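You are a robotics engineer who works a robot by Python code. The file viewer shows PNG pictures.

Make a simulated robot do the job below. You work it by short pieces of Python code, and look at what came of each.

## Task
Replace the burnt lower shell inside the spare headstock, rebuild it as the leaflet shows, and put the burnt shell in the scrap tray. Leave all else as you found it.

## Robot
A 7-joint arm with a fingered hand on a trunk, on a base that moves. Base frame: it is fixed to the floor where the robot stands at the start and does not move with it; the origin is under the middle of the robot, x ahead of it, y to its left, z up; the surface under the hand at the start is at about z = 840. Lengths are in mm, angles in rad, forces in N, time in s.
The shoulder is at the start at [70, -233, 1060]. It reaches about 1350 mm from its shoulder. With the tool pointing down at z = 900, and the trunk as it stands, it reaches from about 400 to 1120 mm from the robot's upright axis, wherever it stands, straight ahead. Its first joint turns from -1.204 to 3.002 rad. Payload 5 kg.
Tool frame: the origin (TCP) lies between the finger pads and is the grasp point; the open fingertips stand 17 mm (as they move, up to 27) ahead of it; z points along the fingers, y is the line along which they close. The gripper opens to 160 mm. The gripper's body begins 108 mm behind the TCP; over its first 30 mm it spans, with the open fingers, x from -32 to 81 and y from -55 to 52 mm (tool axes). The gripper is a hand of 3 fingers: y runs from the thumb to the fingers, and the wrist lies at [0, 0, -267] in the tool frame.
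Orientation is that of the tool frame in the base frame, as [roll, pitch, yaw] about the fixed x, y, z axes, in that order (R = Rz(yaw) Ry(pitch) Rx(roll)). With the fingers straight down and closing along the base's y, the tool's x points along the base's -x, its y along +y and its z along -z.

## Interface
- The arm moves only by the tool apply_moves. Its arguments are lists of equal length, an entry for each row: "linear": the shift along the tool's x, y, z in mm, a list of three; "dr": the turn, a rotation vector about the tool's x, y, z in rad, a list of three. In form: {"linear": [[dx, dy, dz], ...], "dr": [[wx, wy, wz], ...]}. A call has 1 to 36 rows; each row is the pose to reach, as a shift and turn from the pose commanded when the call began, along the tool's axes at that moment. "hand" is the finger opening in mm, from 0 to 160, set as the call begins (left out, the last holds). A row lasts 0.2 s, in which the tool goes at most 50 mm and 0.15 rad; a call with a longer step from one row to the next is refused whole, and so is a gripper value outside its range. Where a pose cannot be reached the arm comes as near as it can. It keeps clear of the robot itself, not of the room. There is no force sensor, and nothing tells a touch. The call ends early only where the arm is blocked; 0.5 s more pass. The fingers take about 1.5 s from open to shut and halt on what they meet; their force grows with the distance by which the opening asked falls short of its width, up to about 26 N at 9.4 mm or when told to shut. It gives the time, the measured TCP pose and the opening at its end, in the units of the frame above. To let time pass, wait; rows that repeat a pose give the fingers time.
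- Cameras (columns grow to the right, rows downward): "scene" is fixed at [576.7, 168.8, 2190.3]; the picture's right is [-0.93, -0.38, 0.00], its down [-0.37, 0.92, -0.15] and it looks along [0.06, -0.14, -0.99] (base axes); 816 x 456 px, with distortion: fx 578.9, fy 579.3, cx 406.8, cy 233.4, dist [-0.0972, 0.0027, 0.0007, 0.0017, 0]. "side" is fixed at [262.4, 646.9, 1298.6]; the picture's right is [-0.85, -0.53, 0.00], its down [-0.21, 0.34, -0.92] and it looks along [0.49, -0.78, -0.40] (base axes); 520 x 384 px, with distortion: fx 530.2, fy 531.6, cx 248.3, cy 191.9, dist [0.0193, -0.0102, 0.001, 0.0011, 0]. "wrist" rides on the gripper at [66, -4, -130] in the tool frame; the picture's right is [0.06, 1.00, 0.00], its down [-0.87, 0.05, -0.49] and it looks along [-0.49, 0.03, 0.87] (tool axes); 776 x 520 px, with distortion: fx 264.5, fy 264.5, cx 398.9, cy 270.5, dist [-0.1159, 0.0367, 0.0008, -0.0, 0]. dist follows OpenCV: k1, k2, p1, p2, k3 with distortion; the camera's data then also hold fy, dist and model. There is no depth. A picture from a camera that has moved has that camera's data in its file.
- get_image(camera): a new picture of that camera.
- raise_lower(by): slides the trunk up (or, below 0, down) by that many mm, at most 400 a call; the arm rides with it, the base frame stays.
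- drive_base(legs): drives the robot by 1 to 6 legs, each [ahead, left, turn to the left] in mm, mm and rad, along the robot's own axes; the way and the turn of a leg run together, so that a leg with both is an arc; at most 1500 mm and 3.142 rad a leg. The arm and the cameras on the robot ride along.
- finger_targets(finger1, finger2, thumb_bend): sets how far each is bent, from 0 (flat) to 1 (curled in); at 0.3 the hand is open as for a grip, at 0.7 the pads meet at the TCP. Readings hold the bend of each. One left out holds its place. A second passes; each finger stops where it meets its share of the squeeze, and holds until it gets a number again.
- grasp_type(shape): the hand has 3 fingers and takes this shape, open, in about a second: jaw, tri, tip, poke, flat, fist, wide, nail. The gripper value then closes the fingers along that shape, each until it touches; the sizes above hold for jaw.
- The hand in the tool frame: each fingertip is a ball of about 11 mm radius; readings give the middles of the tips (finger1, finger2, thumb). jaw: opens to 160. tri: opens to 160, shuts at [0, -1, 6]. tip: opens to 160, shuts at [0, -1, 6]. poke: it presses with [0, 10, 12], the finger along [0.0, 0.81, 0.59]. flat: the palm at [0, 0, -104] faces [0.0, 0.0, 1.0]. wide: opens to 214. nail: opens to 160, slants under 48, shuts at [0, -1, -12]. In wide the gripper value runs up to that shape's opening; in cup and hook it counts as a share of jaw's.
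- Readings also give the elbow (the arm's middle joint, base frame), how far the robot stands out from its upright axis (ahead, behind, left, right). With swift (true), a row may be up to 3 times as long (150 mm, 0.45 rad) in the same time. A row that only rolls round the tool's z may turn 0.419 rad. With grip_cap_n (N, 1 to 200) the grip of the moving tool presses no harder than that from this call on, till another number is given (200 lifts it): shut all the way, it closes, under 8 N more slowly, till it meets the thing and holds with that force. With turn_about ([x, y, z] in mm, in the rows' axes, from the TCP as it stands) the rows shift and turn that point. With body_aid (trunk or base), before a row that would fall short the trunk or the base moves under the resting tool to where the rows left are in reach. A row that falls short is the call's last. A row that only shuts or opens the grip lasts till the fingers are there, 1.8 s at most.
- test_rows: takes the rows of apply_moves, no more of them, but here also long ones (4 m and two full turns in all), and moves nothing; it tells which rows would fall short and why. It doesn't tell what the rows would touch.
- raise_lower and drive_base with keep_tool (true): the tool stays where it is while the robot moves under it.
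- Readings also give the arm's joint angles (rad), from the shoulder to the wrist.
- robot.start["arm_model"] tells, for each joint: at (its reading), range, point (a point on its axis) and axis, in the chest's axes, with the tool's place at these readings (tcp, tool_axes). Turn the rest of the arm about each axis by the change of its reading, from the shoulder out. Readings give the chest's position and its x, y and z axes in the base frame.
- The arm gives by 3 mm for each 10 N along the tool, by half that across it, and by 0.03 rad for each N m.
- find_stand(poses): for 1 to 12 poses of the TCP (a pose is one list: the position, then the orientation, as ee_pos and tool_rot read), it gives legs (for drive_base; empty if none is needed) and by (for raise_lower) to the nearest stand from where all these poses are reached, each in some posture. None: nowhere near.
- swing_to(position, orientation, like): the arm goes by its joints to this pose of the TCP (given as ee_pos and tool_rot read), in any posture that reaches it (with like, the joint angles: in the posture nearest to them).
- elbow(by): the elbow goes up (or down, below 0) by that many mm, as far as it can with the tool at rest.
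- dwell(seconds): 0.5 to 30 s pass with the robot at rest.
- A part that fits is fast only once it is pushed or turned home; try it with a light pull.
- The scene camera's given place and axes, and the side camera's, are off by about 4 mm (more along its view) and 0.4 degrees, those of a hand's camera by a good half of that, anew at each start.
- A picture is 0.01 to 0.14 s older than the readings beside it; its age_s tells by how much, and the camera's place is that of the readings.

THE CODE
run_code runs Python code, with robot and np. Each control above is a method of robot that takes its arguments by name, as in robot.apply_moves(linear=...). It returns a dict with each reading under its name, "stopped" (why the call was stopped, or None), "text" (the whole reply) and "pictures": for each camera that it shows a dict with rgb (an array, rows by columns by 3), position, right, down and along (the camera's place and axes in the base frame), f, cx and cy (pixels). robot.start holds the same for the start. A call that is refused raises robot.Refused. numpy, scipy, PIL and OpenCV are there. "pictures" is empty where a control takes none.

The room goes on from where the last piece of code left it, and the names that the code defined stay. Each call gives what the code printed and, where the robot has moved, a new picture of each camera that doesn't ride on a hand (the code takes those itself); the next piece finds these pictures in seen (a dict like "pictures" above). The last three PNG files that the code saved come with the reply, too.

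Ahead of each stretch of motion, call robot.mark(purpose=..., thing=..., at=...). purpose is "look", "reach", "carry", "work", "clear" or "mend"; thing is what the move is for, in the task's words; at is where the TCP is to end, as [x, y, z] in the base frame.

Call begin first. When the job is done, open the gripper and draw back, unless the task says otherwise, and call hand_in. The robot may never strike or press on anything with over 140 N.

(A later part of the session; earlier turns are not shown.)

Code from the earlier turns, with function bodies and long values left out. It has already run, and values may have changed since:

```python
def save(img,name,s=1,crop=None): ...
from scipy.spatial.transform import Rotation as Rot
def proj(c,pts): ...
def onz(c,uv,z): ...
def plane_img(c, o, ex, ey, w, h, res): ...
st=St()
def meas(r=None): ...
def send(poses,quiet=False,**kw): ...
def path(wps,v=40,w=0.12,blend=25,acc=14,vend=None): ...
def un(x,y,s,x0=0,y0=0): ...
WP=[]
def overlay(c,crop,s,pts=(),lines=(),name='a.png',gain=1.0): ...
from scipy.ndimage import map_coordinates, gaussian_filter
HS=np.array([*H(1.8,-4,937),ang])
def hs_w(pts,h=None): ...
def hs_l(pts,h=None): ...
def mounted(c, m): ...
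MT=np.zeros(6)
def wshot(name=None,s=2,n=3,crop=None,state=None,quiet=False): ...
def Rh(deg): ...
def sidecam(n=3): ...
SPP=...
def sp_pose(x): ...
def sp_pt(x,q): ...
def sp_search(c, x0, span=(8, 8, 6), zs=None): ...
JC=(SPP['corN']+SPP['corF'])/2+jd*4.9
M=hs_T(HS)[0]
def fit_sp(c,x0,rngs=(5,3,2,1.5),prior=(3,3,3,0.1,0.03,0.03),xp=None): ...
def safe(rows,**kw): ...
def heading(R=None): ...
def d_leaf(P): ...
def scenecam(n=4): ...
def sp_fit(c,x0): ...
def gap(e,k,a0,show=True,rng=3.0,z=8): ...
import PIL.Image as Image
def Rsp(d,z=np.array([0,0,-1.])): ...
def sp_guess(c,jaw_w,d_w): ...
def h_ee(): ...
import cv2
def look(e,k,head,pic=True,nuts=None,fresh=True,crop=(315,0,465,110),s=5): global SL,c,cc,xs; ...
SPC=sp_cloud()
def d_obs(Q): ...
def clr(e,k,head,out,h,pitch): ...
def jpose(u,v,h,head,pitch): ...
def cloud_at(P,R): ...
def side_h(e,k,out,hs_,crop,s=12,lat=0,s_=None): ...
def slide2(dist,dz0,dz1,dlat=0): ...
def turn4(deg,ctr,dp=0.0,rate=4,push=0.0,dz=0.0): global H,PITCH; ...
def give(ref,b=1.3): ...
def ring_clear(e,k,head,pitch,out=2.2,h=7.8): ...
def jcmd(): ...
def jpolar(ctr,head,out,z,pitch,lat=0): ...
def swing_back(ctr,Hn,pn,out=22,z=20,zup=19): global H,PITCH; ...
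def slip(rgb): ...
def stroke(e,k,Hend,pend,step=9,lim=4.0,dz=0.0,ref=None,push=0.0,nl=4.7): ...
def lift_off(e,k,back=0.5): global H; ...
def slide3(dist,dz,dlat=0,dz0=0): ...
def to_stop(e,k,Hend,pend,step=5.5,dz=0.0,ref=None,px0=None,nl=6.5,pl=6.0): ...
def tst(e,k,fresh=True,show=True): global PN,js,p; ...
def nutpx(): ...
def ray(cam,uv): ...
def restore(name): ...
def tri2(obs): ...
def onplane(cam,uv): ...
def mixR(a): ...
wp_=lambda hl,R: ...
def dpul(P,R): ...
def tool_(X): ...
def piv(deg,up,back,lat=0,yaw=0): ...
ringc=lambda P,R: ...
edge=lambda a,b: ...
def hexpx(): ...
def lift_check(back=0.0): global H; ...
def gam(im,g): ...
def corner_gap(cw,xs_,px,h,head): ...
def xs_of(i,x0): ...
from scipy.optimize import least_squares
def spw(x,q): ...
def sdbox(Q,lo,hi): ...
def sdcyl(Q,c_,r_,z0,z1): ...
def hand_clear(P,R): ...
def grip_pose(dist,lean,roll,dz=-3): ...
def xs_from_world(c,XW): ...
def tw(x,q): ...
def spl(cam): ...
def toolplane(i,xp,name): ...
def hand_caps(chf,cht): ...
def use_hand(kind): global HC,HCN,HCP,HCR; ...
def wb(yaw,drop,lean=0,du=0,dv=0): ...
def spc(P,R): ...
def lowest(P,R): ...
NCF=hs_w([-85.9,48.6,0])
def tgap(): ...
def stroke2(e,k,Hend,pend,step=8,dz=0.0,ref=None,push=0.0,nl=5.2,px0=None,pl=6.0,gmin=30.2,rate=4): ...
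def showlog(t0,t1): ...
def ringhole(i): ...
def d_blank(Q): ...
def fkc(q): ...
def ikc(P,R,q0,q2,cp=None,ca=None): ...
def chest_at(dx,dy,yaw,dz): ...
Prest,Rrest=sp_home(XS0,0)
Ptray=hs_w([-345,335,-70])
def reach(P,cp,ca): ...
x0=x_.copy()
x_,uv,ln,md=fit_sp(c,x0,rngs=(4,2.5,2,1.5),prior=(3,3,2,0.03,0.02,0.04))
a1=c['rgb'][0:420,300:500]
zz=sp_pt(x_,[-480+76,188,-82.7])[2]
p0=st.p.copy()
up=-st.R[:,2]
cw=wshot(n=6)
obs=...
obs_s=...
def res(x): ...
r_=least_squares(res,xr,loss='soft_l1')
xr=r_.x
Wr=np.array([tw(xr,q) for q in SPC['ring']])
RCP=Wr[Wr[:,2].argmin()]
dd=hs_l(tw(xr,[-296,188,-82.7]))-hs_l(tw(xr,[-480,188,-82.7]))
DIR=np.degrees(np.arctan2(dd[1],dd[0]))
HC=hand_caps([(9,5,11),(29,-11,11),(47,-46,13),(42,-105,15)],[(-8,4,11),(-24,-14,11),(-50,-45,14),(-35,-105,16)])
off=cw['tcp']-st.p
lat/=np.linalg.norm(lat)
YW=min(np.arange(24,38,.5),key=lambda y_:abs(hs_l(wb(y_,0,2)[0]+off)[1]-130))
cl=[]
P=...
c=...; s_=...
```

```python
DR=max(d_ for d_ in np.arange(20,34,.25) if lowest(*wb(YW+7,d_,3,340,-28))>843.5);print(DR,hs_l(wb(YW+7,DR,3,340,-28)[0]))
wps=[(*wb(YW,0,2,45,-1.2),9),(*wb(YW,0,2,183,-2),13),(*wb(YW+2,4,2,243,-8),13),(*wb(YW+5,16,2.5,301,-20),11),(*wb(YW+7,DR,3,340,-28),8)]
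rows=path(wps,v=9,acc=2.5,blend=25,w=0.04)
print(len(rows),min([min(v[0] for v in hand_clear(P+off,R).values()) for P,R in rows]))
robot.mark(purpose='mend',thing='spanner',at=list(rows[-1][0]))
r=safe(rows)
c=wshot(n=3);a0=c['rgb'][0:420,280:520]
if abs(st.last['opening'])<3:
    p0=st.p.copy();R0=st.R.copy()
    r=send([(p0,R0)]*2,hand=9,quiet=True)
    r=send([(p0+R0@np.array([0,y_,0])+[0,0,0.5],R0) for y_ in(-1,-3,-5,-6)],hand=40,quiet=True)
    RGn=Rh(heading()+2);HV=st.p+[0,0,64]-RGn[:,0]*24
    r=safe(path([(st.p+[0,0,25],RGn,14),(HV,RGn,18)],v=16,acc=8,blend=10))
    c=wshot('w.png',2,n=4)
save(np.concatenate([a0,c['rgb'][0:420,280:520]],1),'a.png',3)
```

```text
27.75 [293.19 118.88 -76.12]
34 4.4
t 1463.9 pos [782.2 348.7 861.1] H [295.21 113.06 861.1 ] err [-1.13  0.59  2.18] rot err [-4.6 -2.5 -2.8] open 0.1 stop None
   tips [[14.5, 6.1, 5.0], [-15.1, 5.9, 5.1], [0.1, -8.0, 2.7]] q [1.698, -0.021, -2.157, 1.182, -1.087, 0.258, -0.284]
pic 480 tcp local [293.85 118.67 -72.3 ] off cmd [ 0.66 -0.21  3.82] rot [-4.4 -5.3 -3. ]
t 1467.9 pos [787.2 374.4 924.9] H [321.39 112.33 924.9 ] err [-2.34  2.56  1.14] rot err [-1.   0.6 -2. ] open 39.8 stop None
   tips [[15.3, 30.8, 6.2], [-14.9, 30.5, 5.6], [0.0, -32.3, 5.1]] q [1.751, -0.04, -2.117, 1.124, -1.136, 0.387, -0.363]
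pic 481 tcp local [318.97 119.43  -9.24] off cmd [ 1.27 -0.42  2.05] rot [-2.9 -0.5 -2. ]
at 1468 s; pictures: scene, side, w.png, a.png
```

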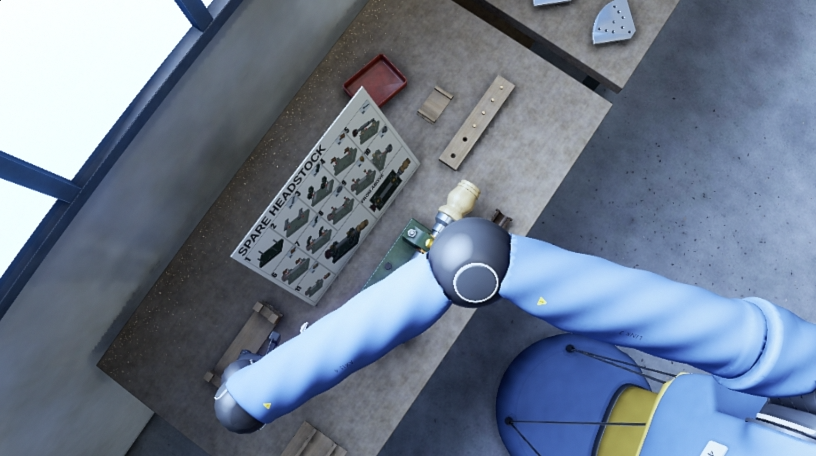

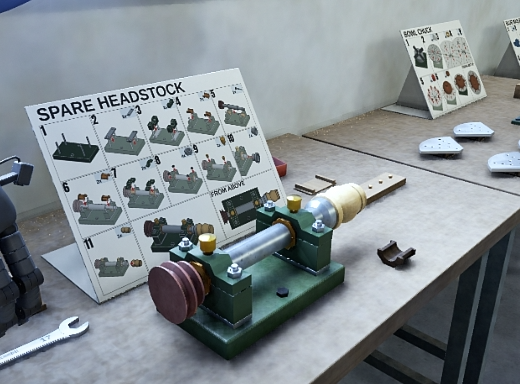

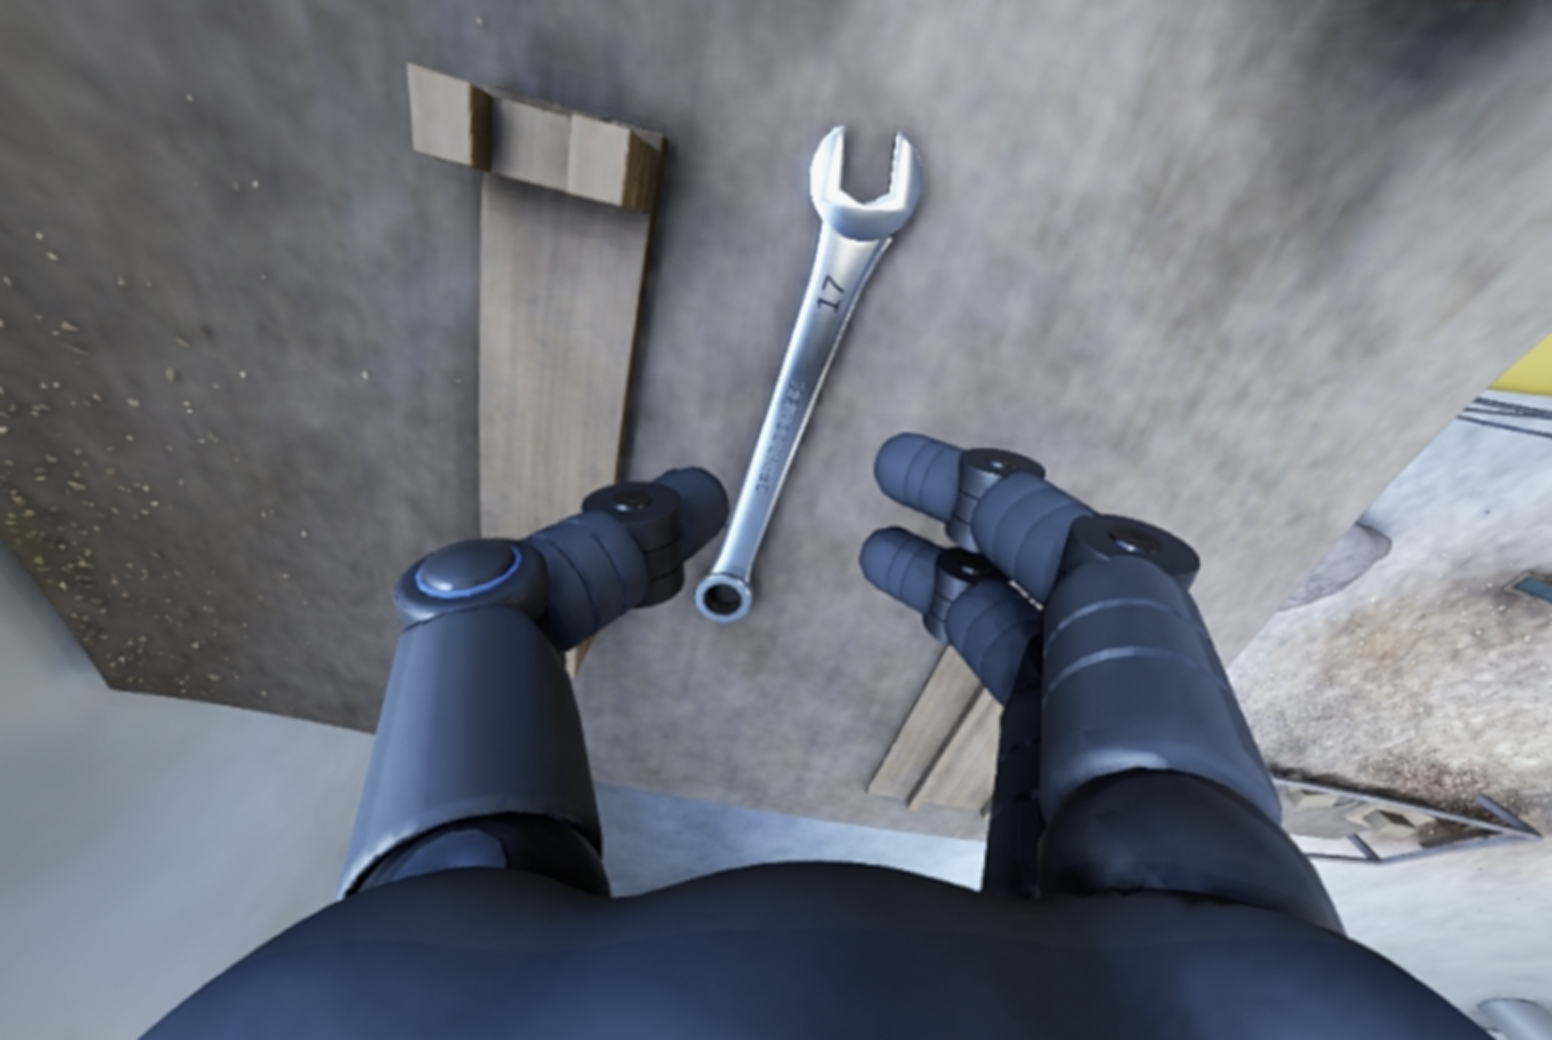

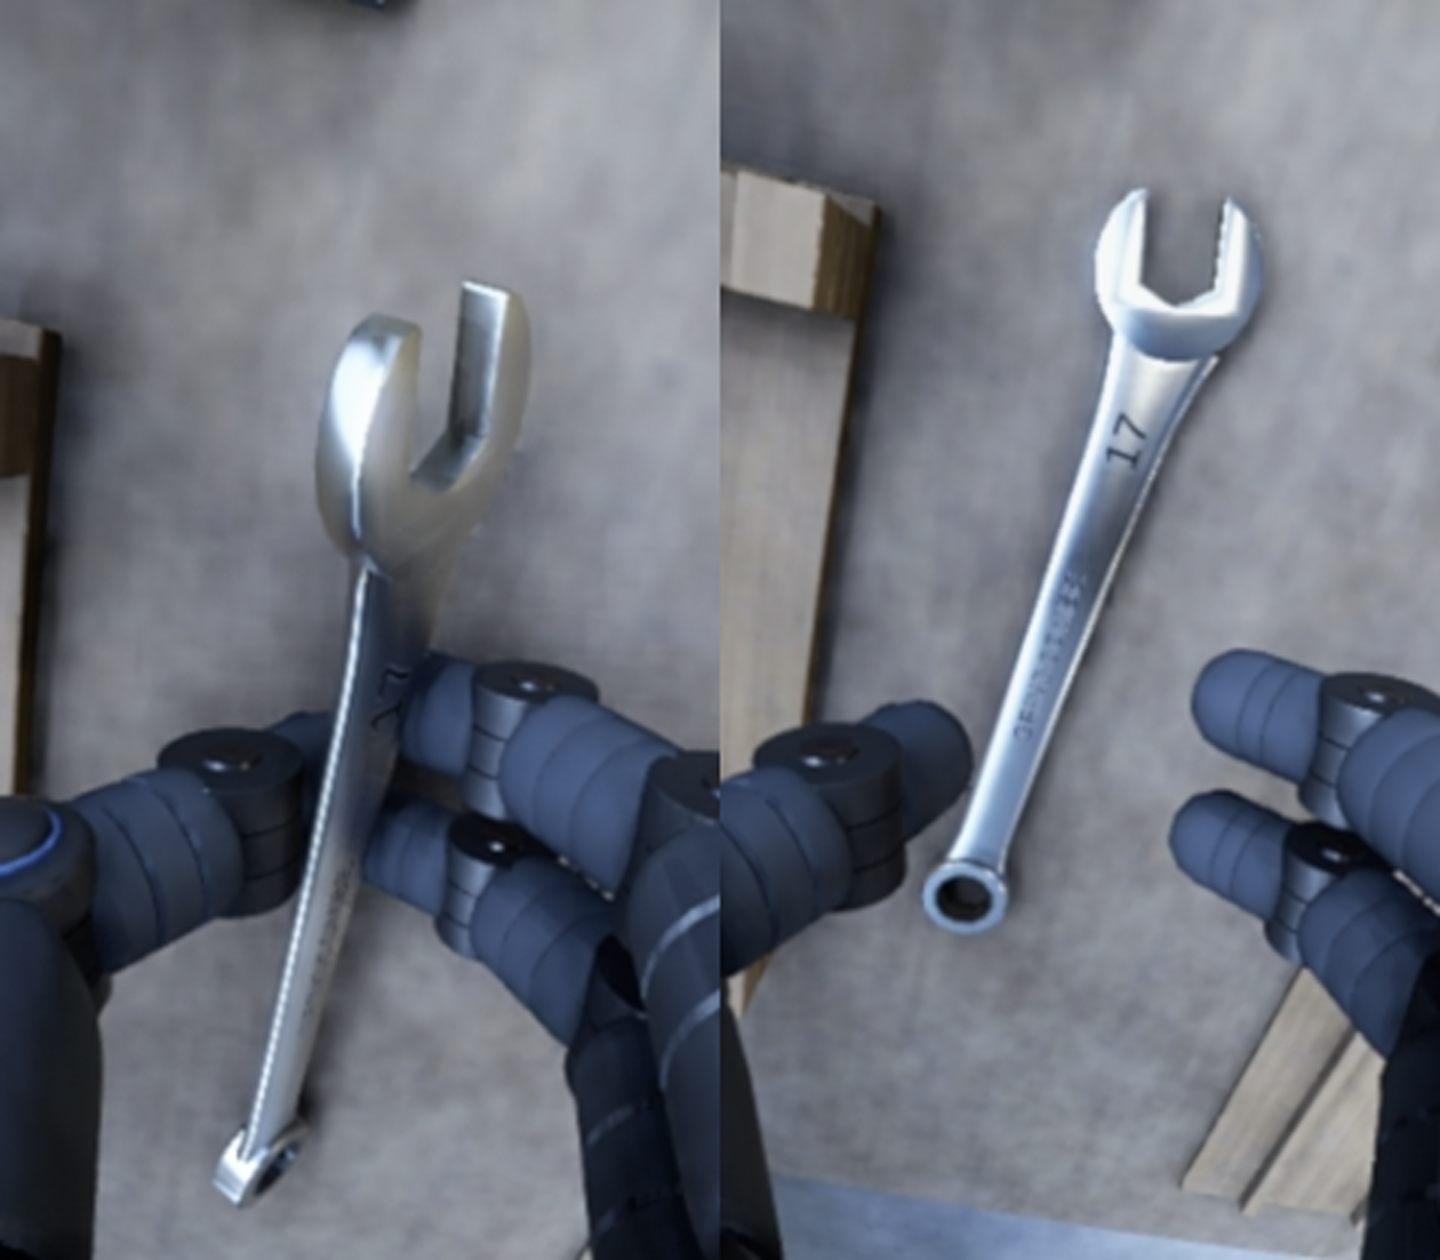

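```python
def floormap(cam,name=None):
    o=hs_w([1100,-100,0]);o[2]=0
    im=plane_img(cam,o,-M[:,0],-M[:,1],1500,1200,2.0).copy()
    for u in range(-400,1101,200): cv2.line(im,(int((1100-u)/2),0),(int((1100-u)/2),600),(255,255,0),1);cv2.putText(im,str(u),(int((1100-u)/2)+2,14),0,.45,(255,0,0),1)
    for v in range(-1300,-99,200): cv2.line(im,(0,int((-100-v)/2)),(750,int((-100-v)/2)),(255,255,0),1);cv2.putText(im,str(v),(2,int((-100-v)/2)-2),0,.45,(255,0,0),1)
    for u,col in((3.6,(0,255,0)),(263.6,(255,0,255))): cv2.circle(im,(int((1100-u)/2),int((-100+734)/2)),140,col,1)
    return im
ids=[i for i in (321,331,336,341,368,370) ]
print([(i,np.round(hs_l(WP[i]['tcp'])).tolist()) for i in ids])
ims=[floormap(mounted(WP[i],MT)) for i in (331,336,368)]+[floormap(scenecam(3))]
Image.fromarray(np.vstack([np.hstack(ims[:2]),np.hstack(ims[2:])])).save('a.png')
save(np.vstack([np.hstack([WP[331]['rgb'],WP[336]['rgb']]),np.hstack([WP[368]['rgb'],WP[446]['rgb']])]),'b.png')
```

```text
[(321, [77.0, -148.0, 13.0]), (331, [179.0, -121.0, -61.0]), (336, [30.0, -132.0, 12.0]), (341, [90.0, -149.0, 12.0]), (368, [201.0, -80.0, 15.0]), (370, [184.0, -68.0, 13.0])]
at 1468 s; pictures: a.png, b.png
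```

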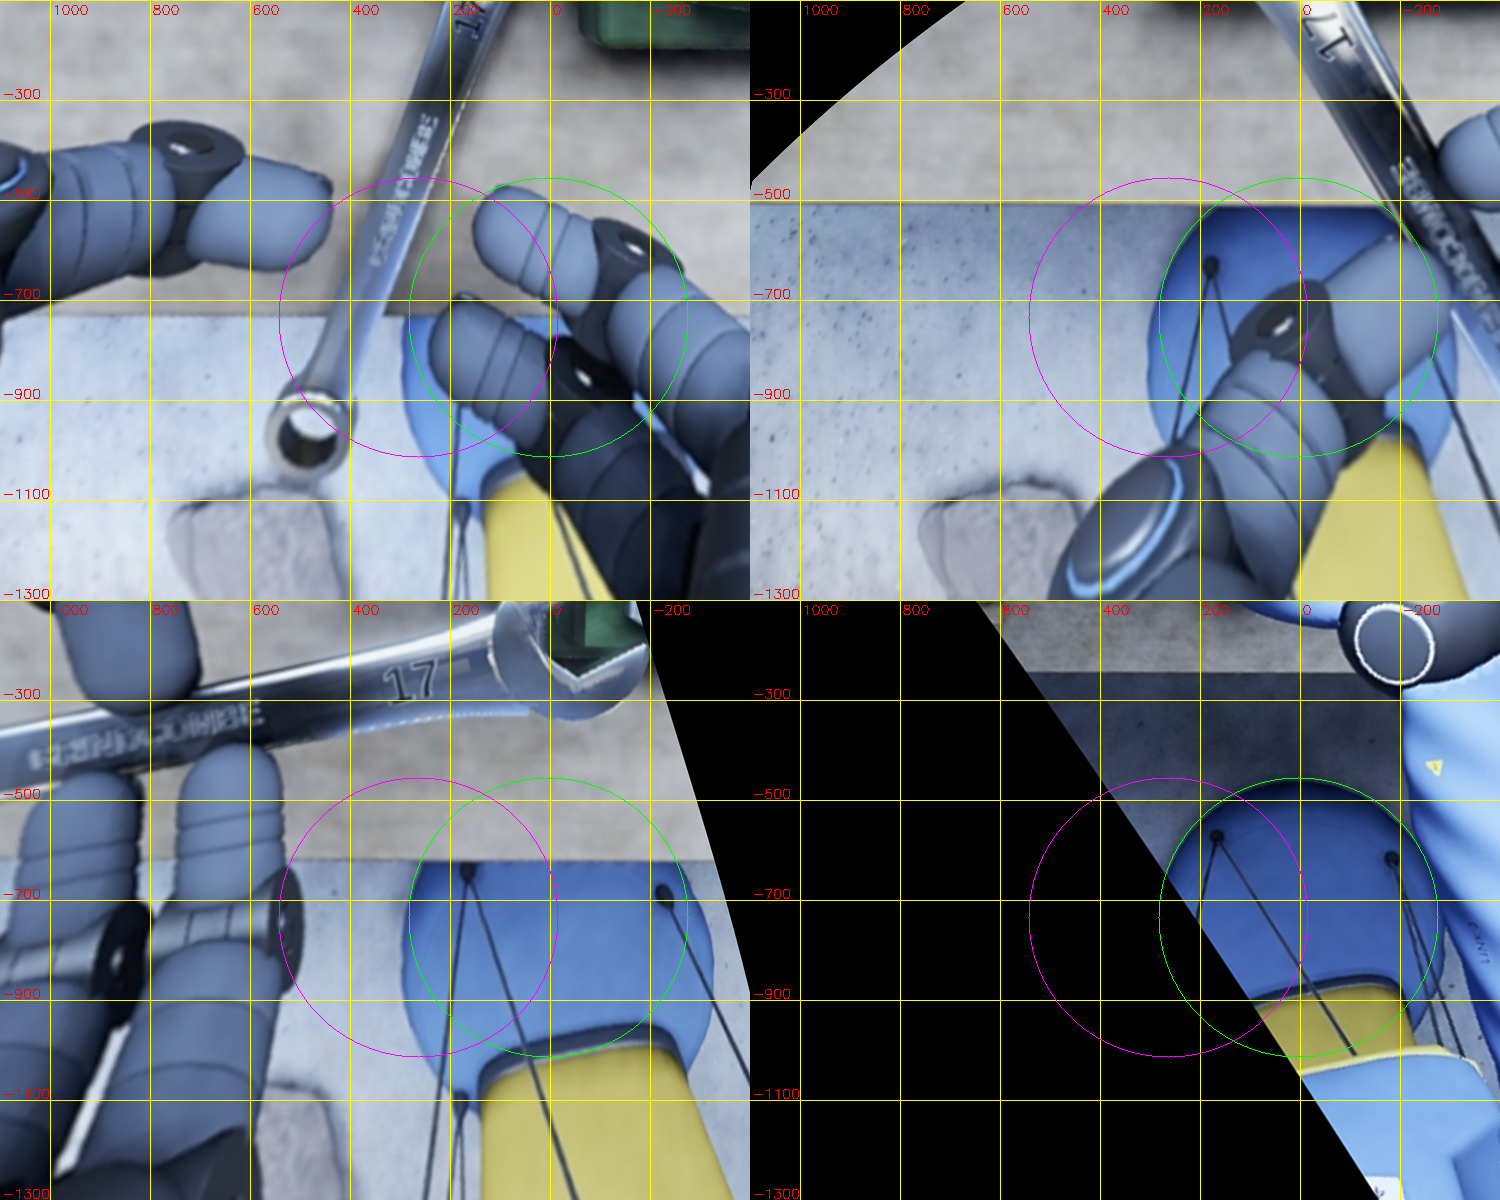

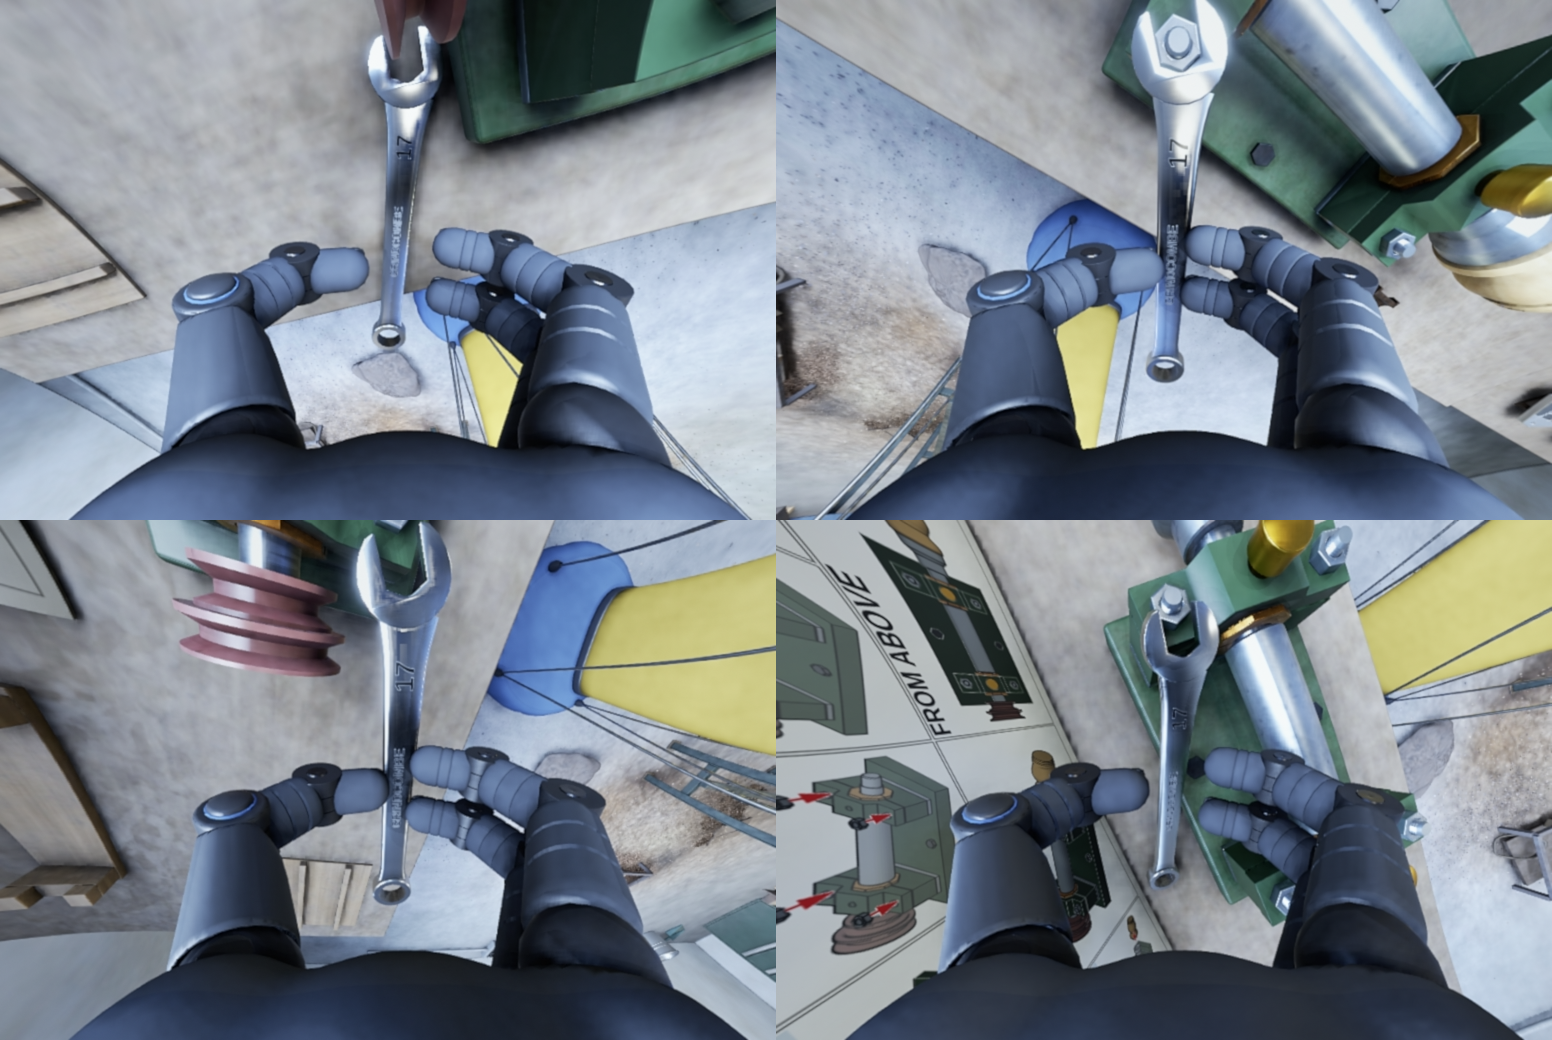

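```python
CP=np.array(st.last['chest position']);CA=np.array(st.last['chest axes']).T
for dx,dy in((35,250),(35,270),(35,290)):
    cp,ca=chest_at(dx,dy,0,0);out=[]
    for q2 in(-1.6,-1.9,-2.2):
        q=np.array(st.last['joint angles']);q[6]=2.8
        P,R=jpolar(NCF,-8,3,3.5,9);q,e_,el=ikc(P,R,q,q2,cp,ca);out.append('q5 %.2f q7 %.2f%s'%(q[4],q[6],'!' if e_>1 else ''))
    print(dx,dy,' | '.join(out),[round(reach(X,cp,ca)) for X in(P,Prest,Ptray,hs_w([320,118,-96]))])
c_before=c
robot.mark(purpose='mend',thing='room for the wrist to turn the spanner',at=st.p.tolist())
r=robot.drive_base(legs=[[35,275,0]],keep_tool=True);st.last=r;print(r['text'])
pe,Re=meas();print(pe-st.p,np.degrees(Rot.from_matrix(Re@st.R.T).as_rotvec()))
```

```text
35 250 q5 -1.59 q7 2.87 | q5 -1.49 q7 2.89 | q5 -1.38 q7 2.91 [708, 969, 1080, 856]
35 270 q5 -1.58 q7 2.83 | q5 -1.49 q7 2.84 | q5 -1.38 q7 2.86 [718, 981, 1091, 853]
35 290 q5 -1.57 q7 2.78 | q5 -1.48 q7 2.79 | q5 -1.38 q7 2.81 [729, 994, 1102, 851]
t: 1474.3
ee_pos: [788.7, 377.9, 924.5]
tool_rot: [3.141, -0.001, -1.581]
opening: 39.8
shape: jaw
bend: [0.6, 0.6, 0.6]
fingertips: [[15.3, 30.8, 6.2], [-14.9, 30.5, 5.6], [0.0, -32.3, 5.1]]
joint angles: [1.836, 0.398, -2.192, 1.508, -1.072, 0.267, -0.463]
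elbow: [509.3, 103.4, 1473.1]
trunk travel left (down, up): [-746.0, 194.0]
robot x, y, heading: [-77.3, 527.9, -0.0]
stands out: [948.0, 280.0, 280.0, 527.0]
chest position: [-70.0, 522.4, 1356.3]
chest axes: [[1.0, -0.0023, -0.0054], [0.0024, 1.0, 0.0032], [0.0054, -0.0032, 1.0]]
[-0.84  6.06  0.74] [-0.06  0.03 -0.06]
at 1474 s; pictures: scene, side
```

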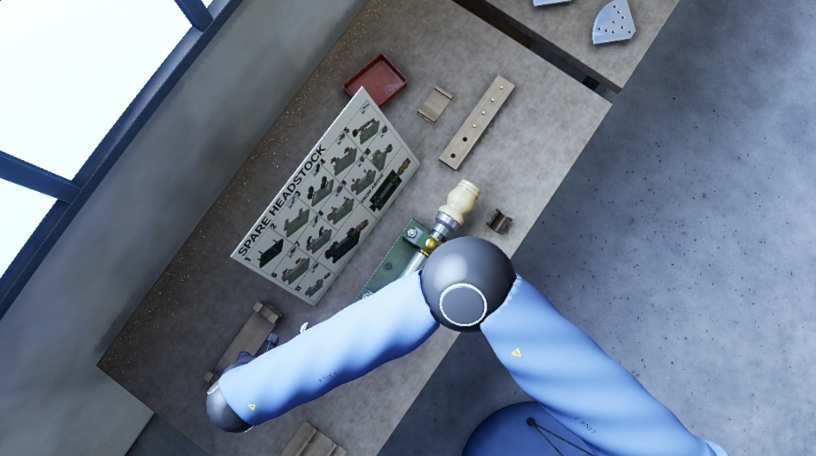

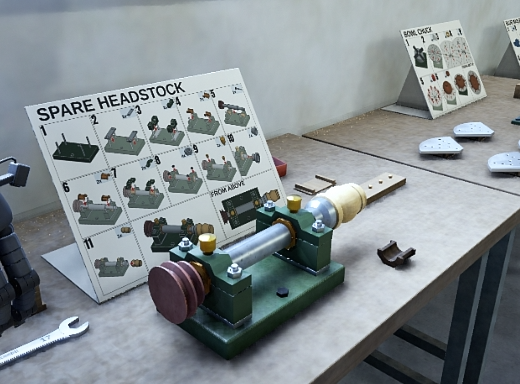

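```python
st.p=st.p+np.array([1.0,4.3,0])
c=wshot('w.png',2,n=5);c['sm']=[gaussian_filter(c['rgb'][...,k_].astype(float),0.5) for k_ in range(3)]
rw=onz(c_before,un(724,597,2),847);hd_=onz(c_before,un(866,172,2),844.5)
d=hd_-rw;d[2]=0;print(np.linalg.norm(d));d/=np.linalg.norm(d);jw=rw+d*184;jw[2]=841.5
x0=sp_guess(c,jw,d);print(x0[:3],np.degrees(x0[3:]))
x1=sp_search(c,x0,(8,8,2));x1[3]=0.03;x1[4]=0
x_,uv,ln,md=fit_sp(c,x1,rngs=(2.5,2,1.5),prior=(3,3,2,0.01,0.01,0.04));print(x_[:3],np.degrees(x_[3:]),md,sp_pt(x_,[-480+x_[0],188,-82.7]))
overlay(c,(280,0,520,400),2,pts=[uv],lines=ln,name='sp.png')
Rs,ts=sp_pose(x_);jw=c['tcp']+c['R']@ts;d=c['R']@Rs[:,0];d[2]=0;d/=np.linalg.norm(d);print(hs_l(jw),jw[2])
Rg=Rot.from_euler('z',np.radians(-0.8)).as_matrix()@Rsp(d)
PG=jw-Rg@np.array([97.5,-3.9,0])-(c['tcp']-st.p)*[.5,.5,0]-np.array([-1.6,1.3,0])*.5;PG[2]=838.8;print(hs_l(PG),heading(Rg),hs_l(st.p))
print('thumb joints',hs_l(PG+Rg@np.array([0,-59,-19])),hs_l(PG+Rg@np.array([0,-82,-53])))
print('stand top edge / foot',[np.round(hs_l(onz(c_before,un(*px,2),HS[2]+z_)),1) for px,z_ in(((646,230),-88),((618,450),-88),((655,240),-97),((626,450),-97))])
```

```text
pic 482 tcp local [324.27 119.09 -10.92] off cmd [ 2.14 -0.81  0.37] rot [-0.9 -2.9  1.2]
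186.12140501166766
[98.9  18.63 82.66] [-0.18 -0.03 15.29]
[99.15 19.21 83.73] [ 1.76  0.02 15.5 ] 0.4034476031625222 [ 3.13 -5.56 83.61]
[223.26 121.07 -94.62] 840.430681806915
[319.24 125.91 -96.25] 85.64302293881165 [322.12 119.9  -11.29]
thumb joints [314.76 184.74 -77.25] [313.01 207.68 -43.25]
stand top edge / foot [array([259.2, 191.4, -88. ]), array([344.8, 190.8, -88. ]), array([262. , 189.8, -97. ]), array([347.8, 189.6, -97. ])]
at 1474 s; pictures: w.png, sp.png
```

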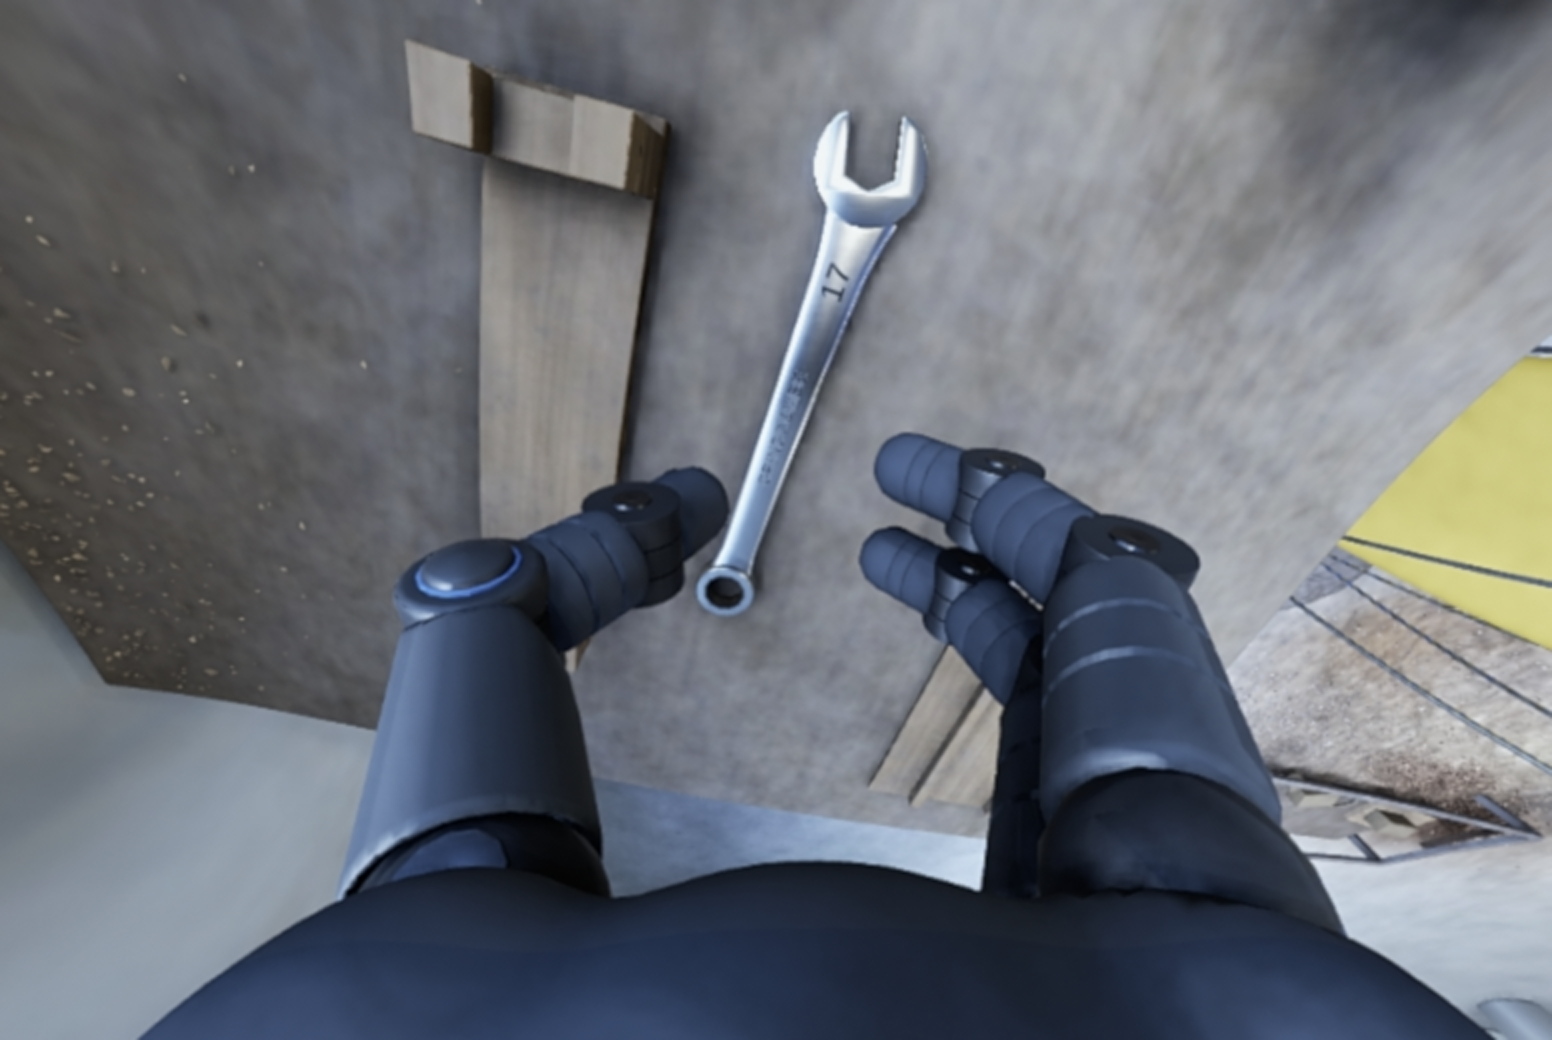

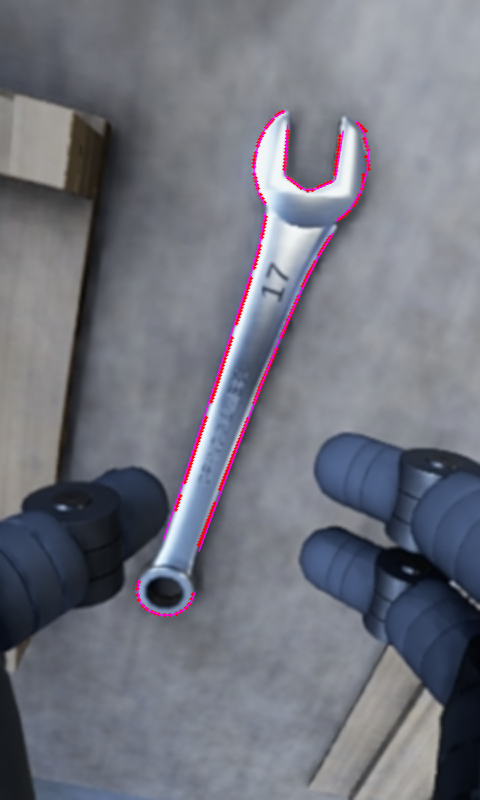

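```python
st.last=robot.grasp_type(shape='nail')
robot.mark(purpose='mend',thing='spanner',at=list(PG))
r=safe(path([(PG+[0,0,55],Rg,6),(PG+[0,0,14],Rg,11)],v=6,acc=5,blend=3),hand=28,grip_cap_n=5)
c=wshot(n=4)
x_=sp_fit(c,np.array([97.5,-3.9,12.5,0.02,0,-0.014]));ym=sp_pt(x_,[-480+x_[0],188,-82.7]);print(ym)
```

```text
t 1478.7 pos [792.8 372.3 854.5] H [320.56 118.25 854.5 ] err [-3.    0.26  1.7 ] rot err [ 0.8 -0.9  6.2] open 28.5 stop None
   tips [[14.7, 23.9, -11.4], [-15.8, 23.3, -12.3], [-0.4, -26.5, -12.8]] q [1.73, 0.396, -2.173, 1.447, -1.051, 0.204, -0.225]
pic 483 tcp local [320.39 124.89 -80.33] off cmd [ 1.15 -1.03  1.91] rot [1.8 0.1 6.8]
spanner in hand [97.32 -3.44 12.88] [ 1.26  0.44 -0.11] 0.36 323
[ 0.01 -1.46 13.87]
at 1479 s; pictures: scene, side, sp.png
```

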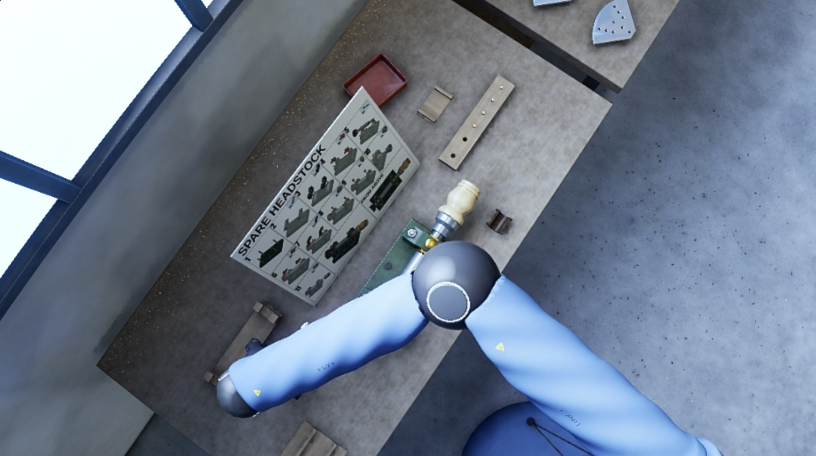

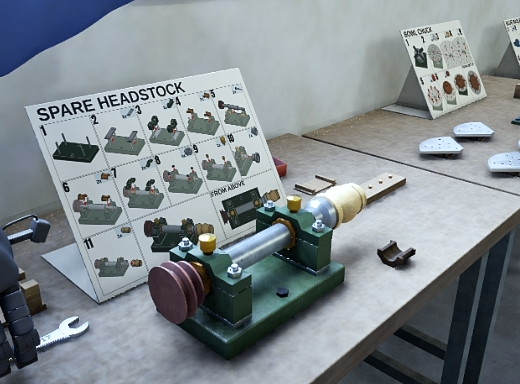

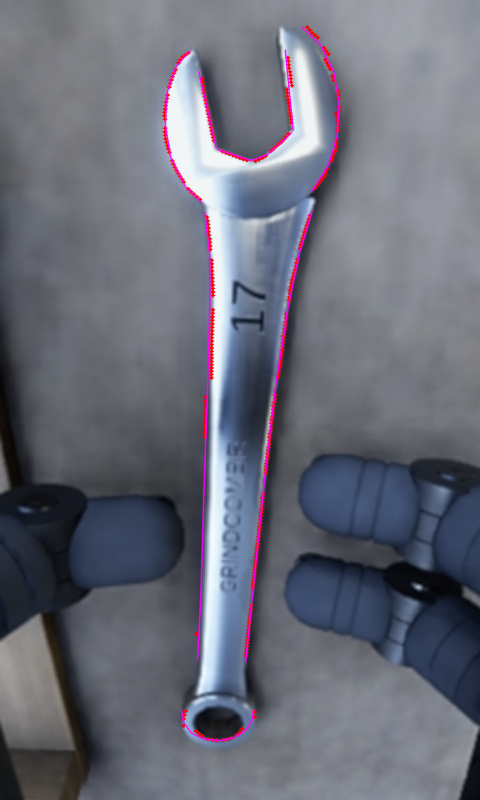

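```python
P=st.p+st.R@np.array([0.3,-0.8,0]);P[2]=835.8
Rn=Rot.from_euler('z',np.radians(-0.7)).as_matrix()@st.R
r=send(path([(P+[0,0,6],Rn,6),(P,Rn,3)],v=6,acc=4,blend=2),hand=26,grip_cap_n=5)
P=st.p.copy();P[2]-=0.8
r=send([(P,st.R)]*4,hand=0,grip_cap_n=5)
c=wshot(n=4)
x_=sp_fit(c,np.array([97.5,-4.5,-1.0,0.034,0,-0.02]))
if abs(x_[1]+4.5)<3 and 33<tgap()<39.5:
    p0=st.p.copy()
    robot.mark(purpose='mend',thing='spanner',at=list(p0+[0,0,30]))
    r=send([(p0+[0,0,z_],st.R) for z_ in(0.5,1.5,3,6,12,20,27,30)],hand=0,grip_cap_n=12)
    c=wshot(n=6)
save(np.concatenate([WP[i]['rgb'][0:400,340:470] for i in (352,468,len(WP)-2,len(WP)-1)],1),'a.png',2.7)
print(np.round(ringhole(len(WP)-1),2),tgap())
```

```text
t 1480.0 pos [795.1 372.6 837.6] H [321.35 120.43 837.6 ] err [-1.38  1.08  1.8 ] rot err [-5.5 -1.   0.5] open 26.4 stop None
   tips [[15.0, 24.2, -12.3], [-15.4, 22.9, -11.0], [-0.4, -24.8, -13.1]] q [1.709, 0.389, -2.175, 1.429, -1.045, 0.19, -0.216]
t 1481.3 pos [794.8 373.1 838. ] H [321.78 120.03 838.  ] err [-1.68  1.58  3.  ] rot err [-4.9  0.9  0.5] open 14.3 stop None
   tips [[15.0, 16.3, -12.1], [-15.6, 15.9, -13.0], [0.2, -19.0, -14.0]] q [1.707, 0.387, -2.175, 1.426, -1.045, 0.194, -0.216]
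pic 484 tcp local [319.86 124.46 -95.56] off cmd [ 0.98 -2.23  4.48] rot [-4.6  1.3 -0.1]
spanner in hand [96.93 -4.33 -0.77] [ 3.19 -0.31 -1.68] 0.39 312
t 1483.3 pos [795.4 371.4 864.1] H [320.25 120.99 864.1 ] err [-1.08 -0.12 -0.9 ] rot err [-4.9  0.9  0.5] open 9.1 stop None
   tips [[15.9, 14.4, -10.8], [-14.8, 14.1, -12.5], [0.4, -17.8, -13.3]] q [1.738, 0.4, -2.159, 1.45, -1.073, 0.204, -0.211]
pic 485 tcp local [320.09 125.82 -68.23] off cmd [ 1.2  -0.87  1.82] rot [-4.4 -0.1  0.2]
[392.3  378.    -0.15  13.42   7.5 ] 32.05
at 1483 s; pictures: scene, side, sp.png, a.png
```

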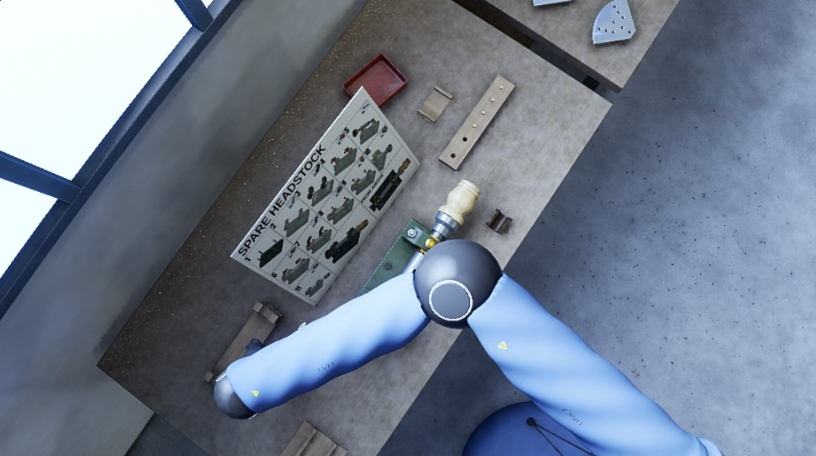

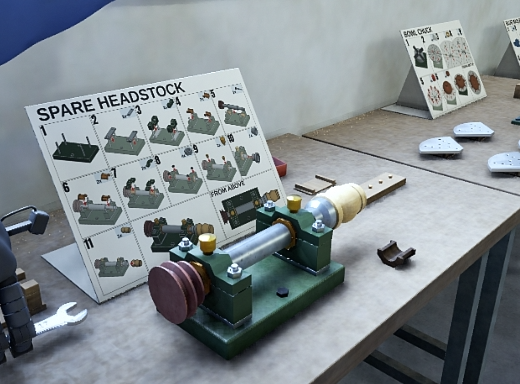

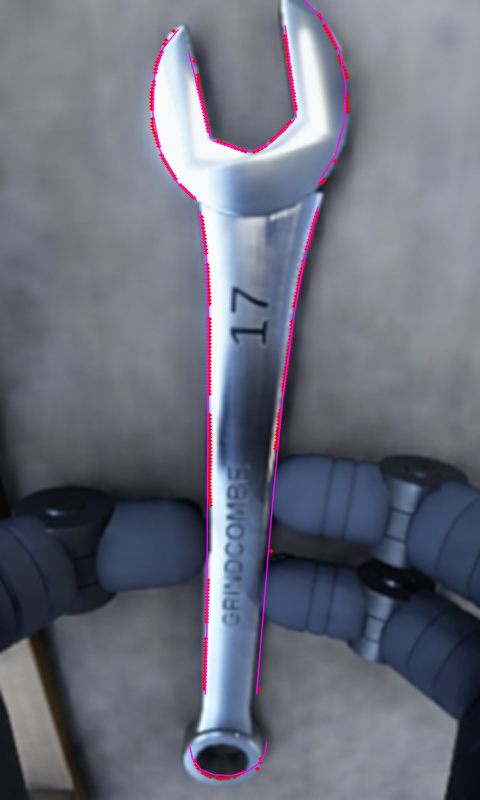

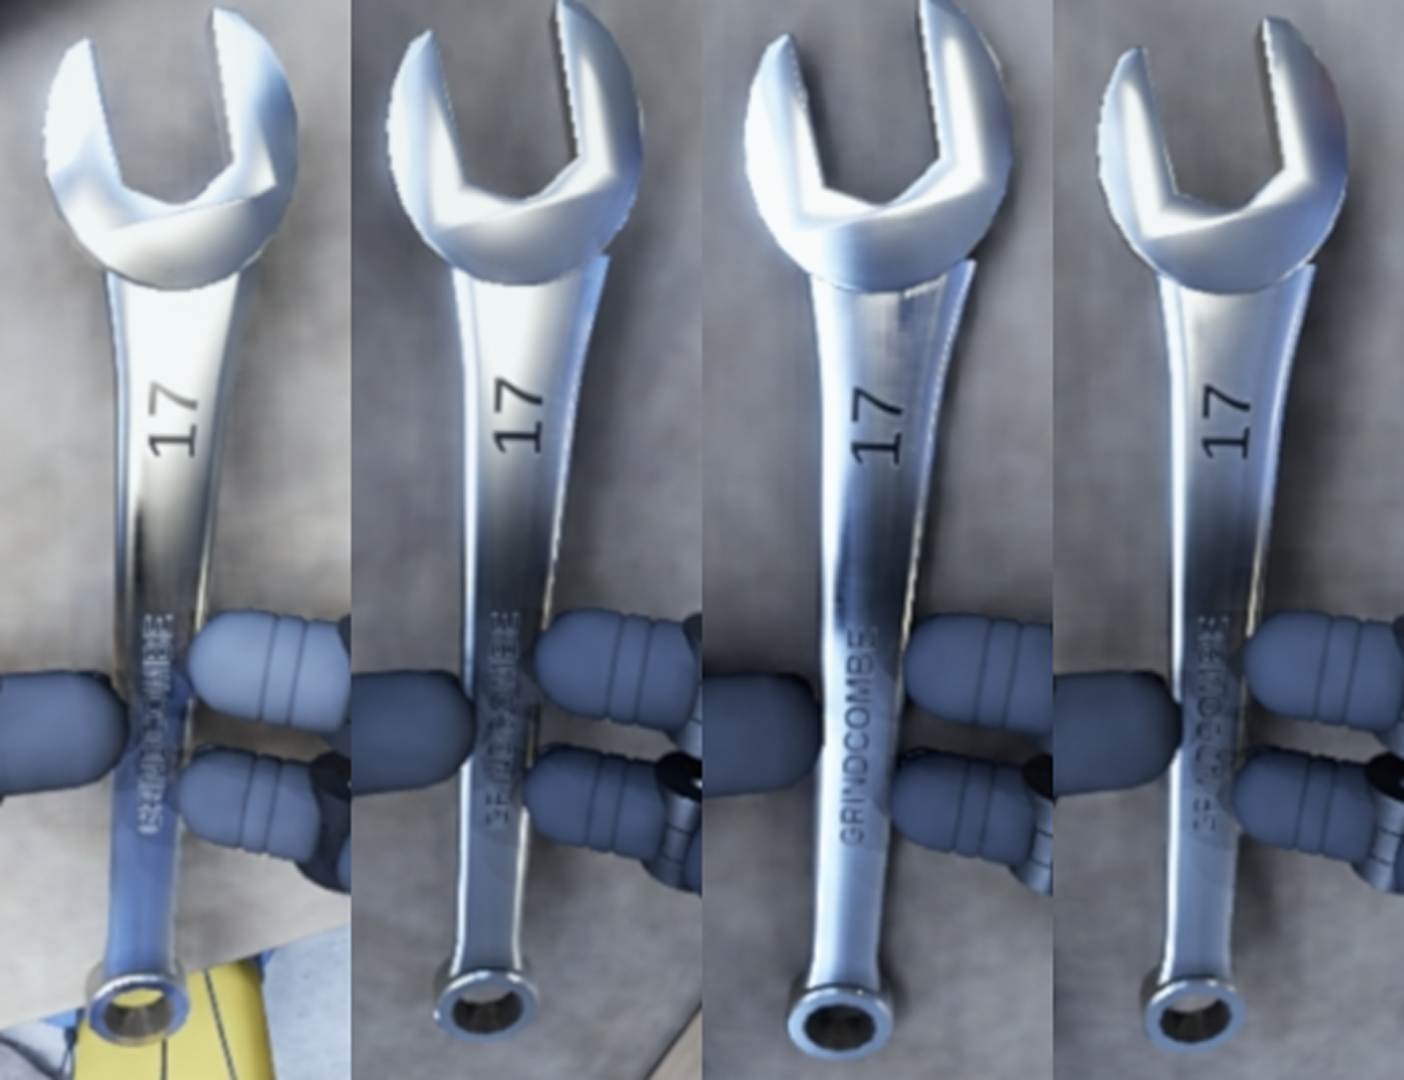

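```python
c['sm']=[gaussian_filter(c['rgb'][...,k_].astype(float),0.5) for k_ in range(3)]
x0=np.array([96.3,-4.9,1.45,np.radians(9.5),0,np.radians(-1.8)])
xs,uv,ln,md=fit_sp(c,x0,rngs=(3,2,1.5,1.2),prior=(2,2,0.15,0.001,0.001,0.02),xp=x0);print(xs[:3],np.degrees(xs[3:]),md,len(uv));XS0=xs.copy();REF=c['rgb'].copy()
Hn=263.5;NCN=hs_w([-85.5,-47.5,0])
up=jpolar(NCN,Hn,23,27,4)
rows=path([(*jpose(212,115,22,192,3),24),(*jpose(150,50,60,212,4),28),(*jpose(10,-30,58,245,4),28),(*jpose(-65,-62,48,260,4),22),(up[0],up[1],14)],v=26,acc=6,blend=22,w=0.09)
use_hand('nail');ok=True
for P,R2 in rows:
    d_=d_obs(cloud_at(P,R2));hc=min(v[0] for v in hand_clear(P,R2).values());print(np.round(hs_l(P+R2@sp_pt(xs,JC))).astype(int).tolist(),round(d_['pul1']),round(d_['oil']),round(d_['leaf']),hc,end=' | ')
    ok&=min(d_['pul1'],d_['oil'],d_['studPf'],d_['leaf'],hc)>9
print(ok)
if ok:
    robot.mark(purpose='carry',thing='spanner to the near chuck-side cap nut',at=up[0].tolist())
    r=safe(rows);H=Hn;E0,K0=-1,-1;PITCH=4
    js,p=look(-1,-1,H,nuts=(),crop=(280,0,520,140),pic=False)
    print('ee z',st.last['ee_pos'][2]-HS[2],h_ee(),tgap())
    g=gap(-1,-1,53)
    s_=sidecam(12);side_h(-1,-1,23,(29,32),(290,195,400,250),s=9,s_=s_)
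```

```text
[96.77 -4.49  1.46] [ 9.5   0.   -1.66] 0.31287696273687704 254
[222, 122, -67] 77 153 40 19.5 | [221, 121, -57] 72 151 42 21.3 | [219, 120, -41] 66 149 46 28.2 | [217, 119, -20] 61 146 54 40.4 | [214, 117, 2] 60 143 62 52.0 | [209, 112, 20] 60 136 72 59.8 | [197, 101, 31] 53 120 83 58.5 | [183, 86, 39] 46 100 96 56.4 | [170, 72, 47] 41 81 112 55.2 | [157, 58, 55] 39 61 128 58.1 | [141, 46, 60] 38 41 141 61.4 | [122, 36, 60] 35 21 149 58.9 | [103, 27, 59] 34 18 157 56.2 | [85, 17, 59] 34 17 165 56.4 | [67, 6, 59] 35 18 174 58.3 | [49, -4, 59] 39 18 183 57.6 | [32, -15, 58] 49 24 192 54.5 | [16, -26, 58] 62 43 201 53.6 | [1, -33, 57] 74 60 207 54.0 | [-14, -40, 55] 85 51 211 55.9 | [-29, -46, 53] 97 42 216 62.8 | [-44, -52, 51] 112 38 220 74.2 | [-58, -59, 48] 126 38 224 85.5 | [-67, -63, 43] 137 40 226 91.4 | [-75, -67, 36] 143 43 226 91.4 | [-80, -69, 30] 148 44 225 90.4 | [-83, -70, 27] 151 45 224 90.2 | True
t 1489.2 pos [434.7  75.2 971.1] H [ -47.57 -166.33  971.1 ] err [-2.15  1.44  0.47] rot err [-2.   1.3 -4. ] open 8.6 stop None
   tips [[14.8, 14.5, -11.7], [-14.8, 14.1, -12.5], [0.4, -17.8, -13.3]] q [2.199, 1.094, -2.447, 2.243, -1.316, 0.101, -1.504]
spanner in hand [96.89 -5.02  1.47] [ 9.5   0.01 -1.64] 0.35 242 slip px [(np.float64(-0.9), np.float64(0.0), 0.48), (np.float64(-0.6), np.float64(-0.1), 0.21)]
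  fit: tcp shift [ 0.11 -0.06 -0.48] rot [-0.52 -1.6  -2.99] n 168 md 0.19
jaw: out, lateral, height, angle [23.23  0.26 30.42 -0.43]
ee z 36.05407680614826 28.973162153199702 32.1
  nut flats 51.1 (score 27, off [-0.9 -0.5]) -> jaw heading wanted 261.1; out, lat, h, angle [22.79  0.44 30.74  2.14] ee z 36.1
at 1489 s; pictures: scene, side, a.png, t.png, b.png
```

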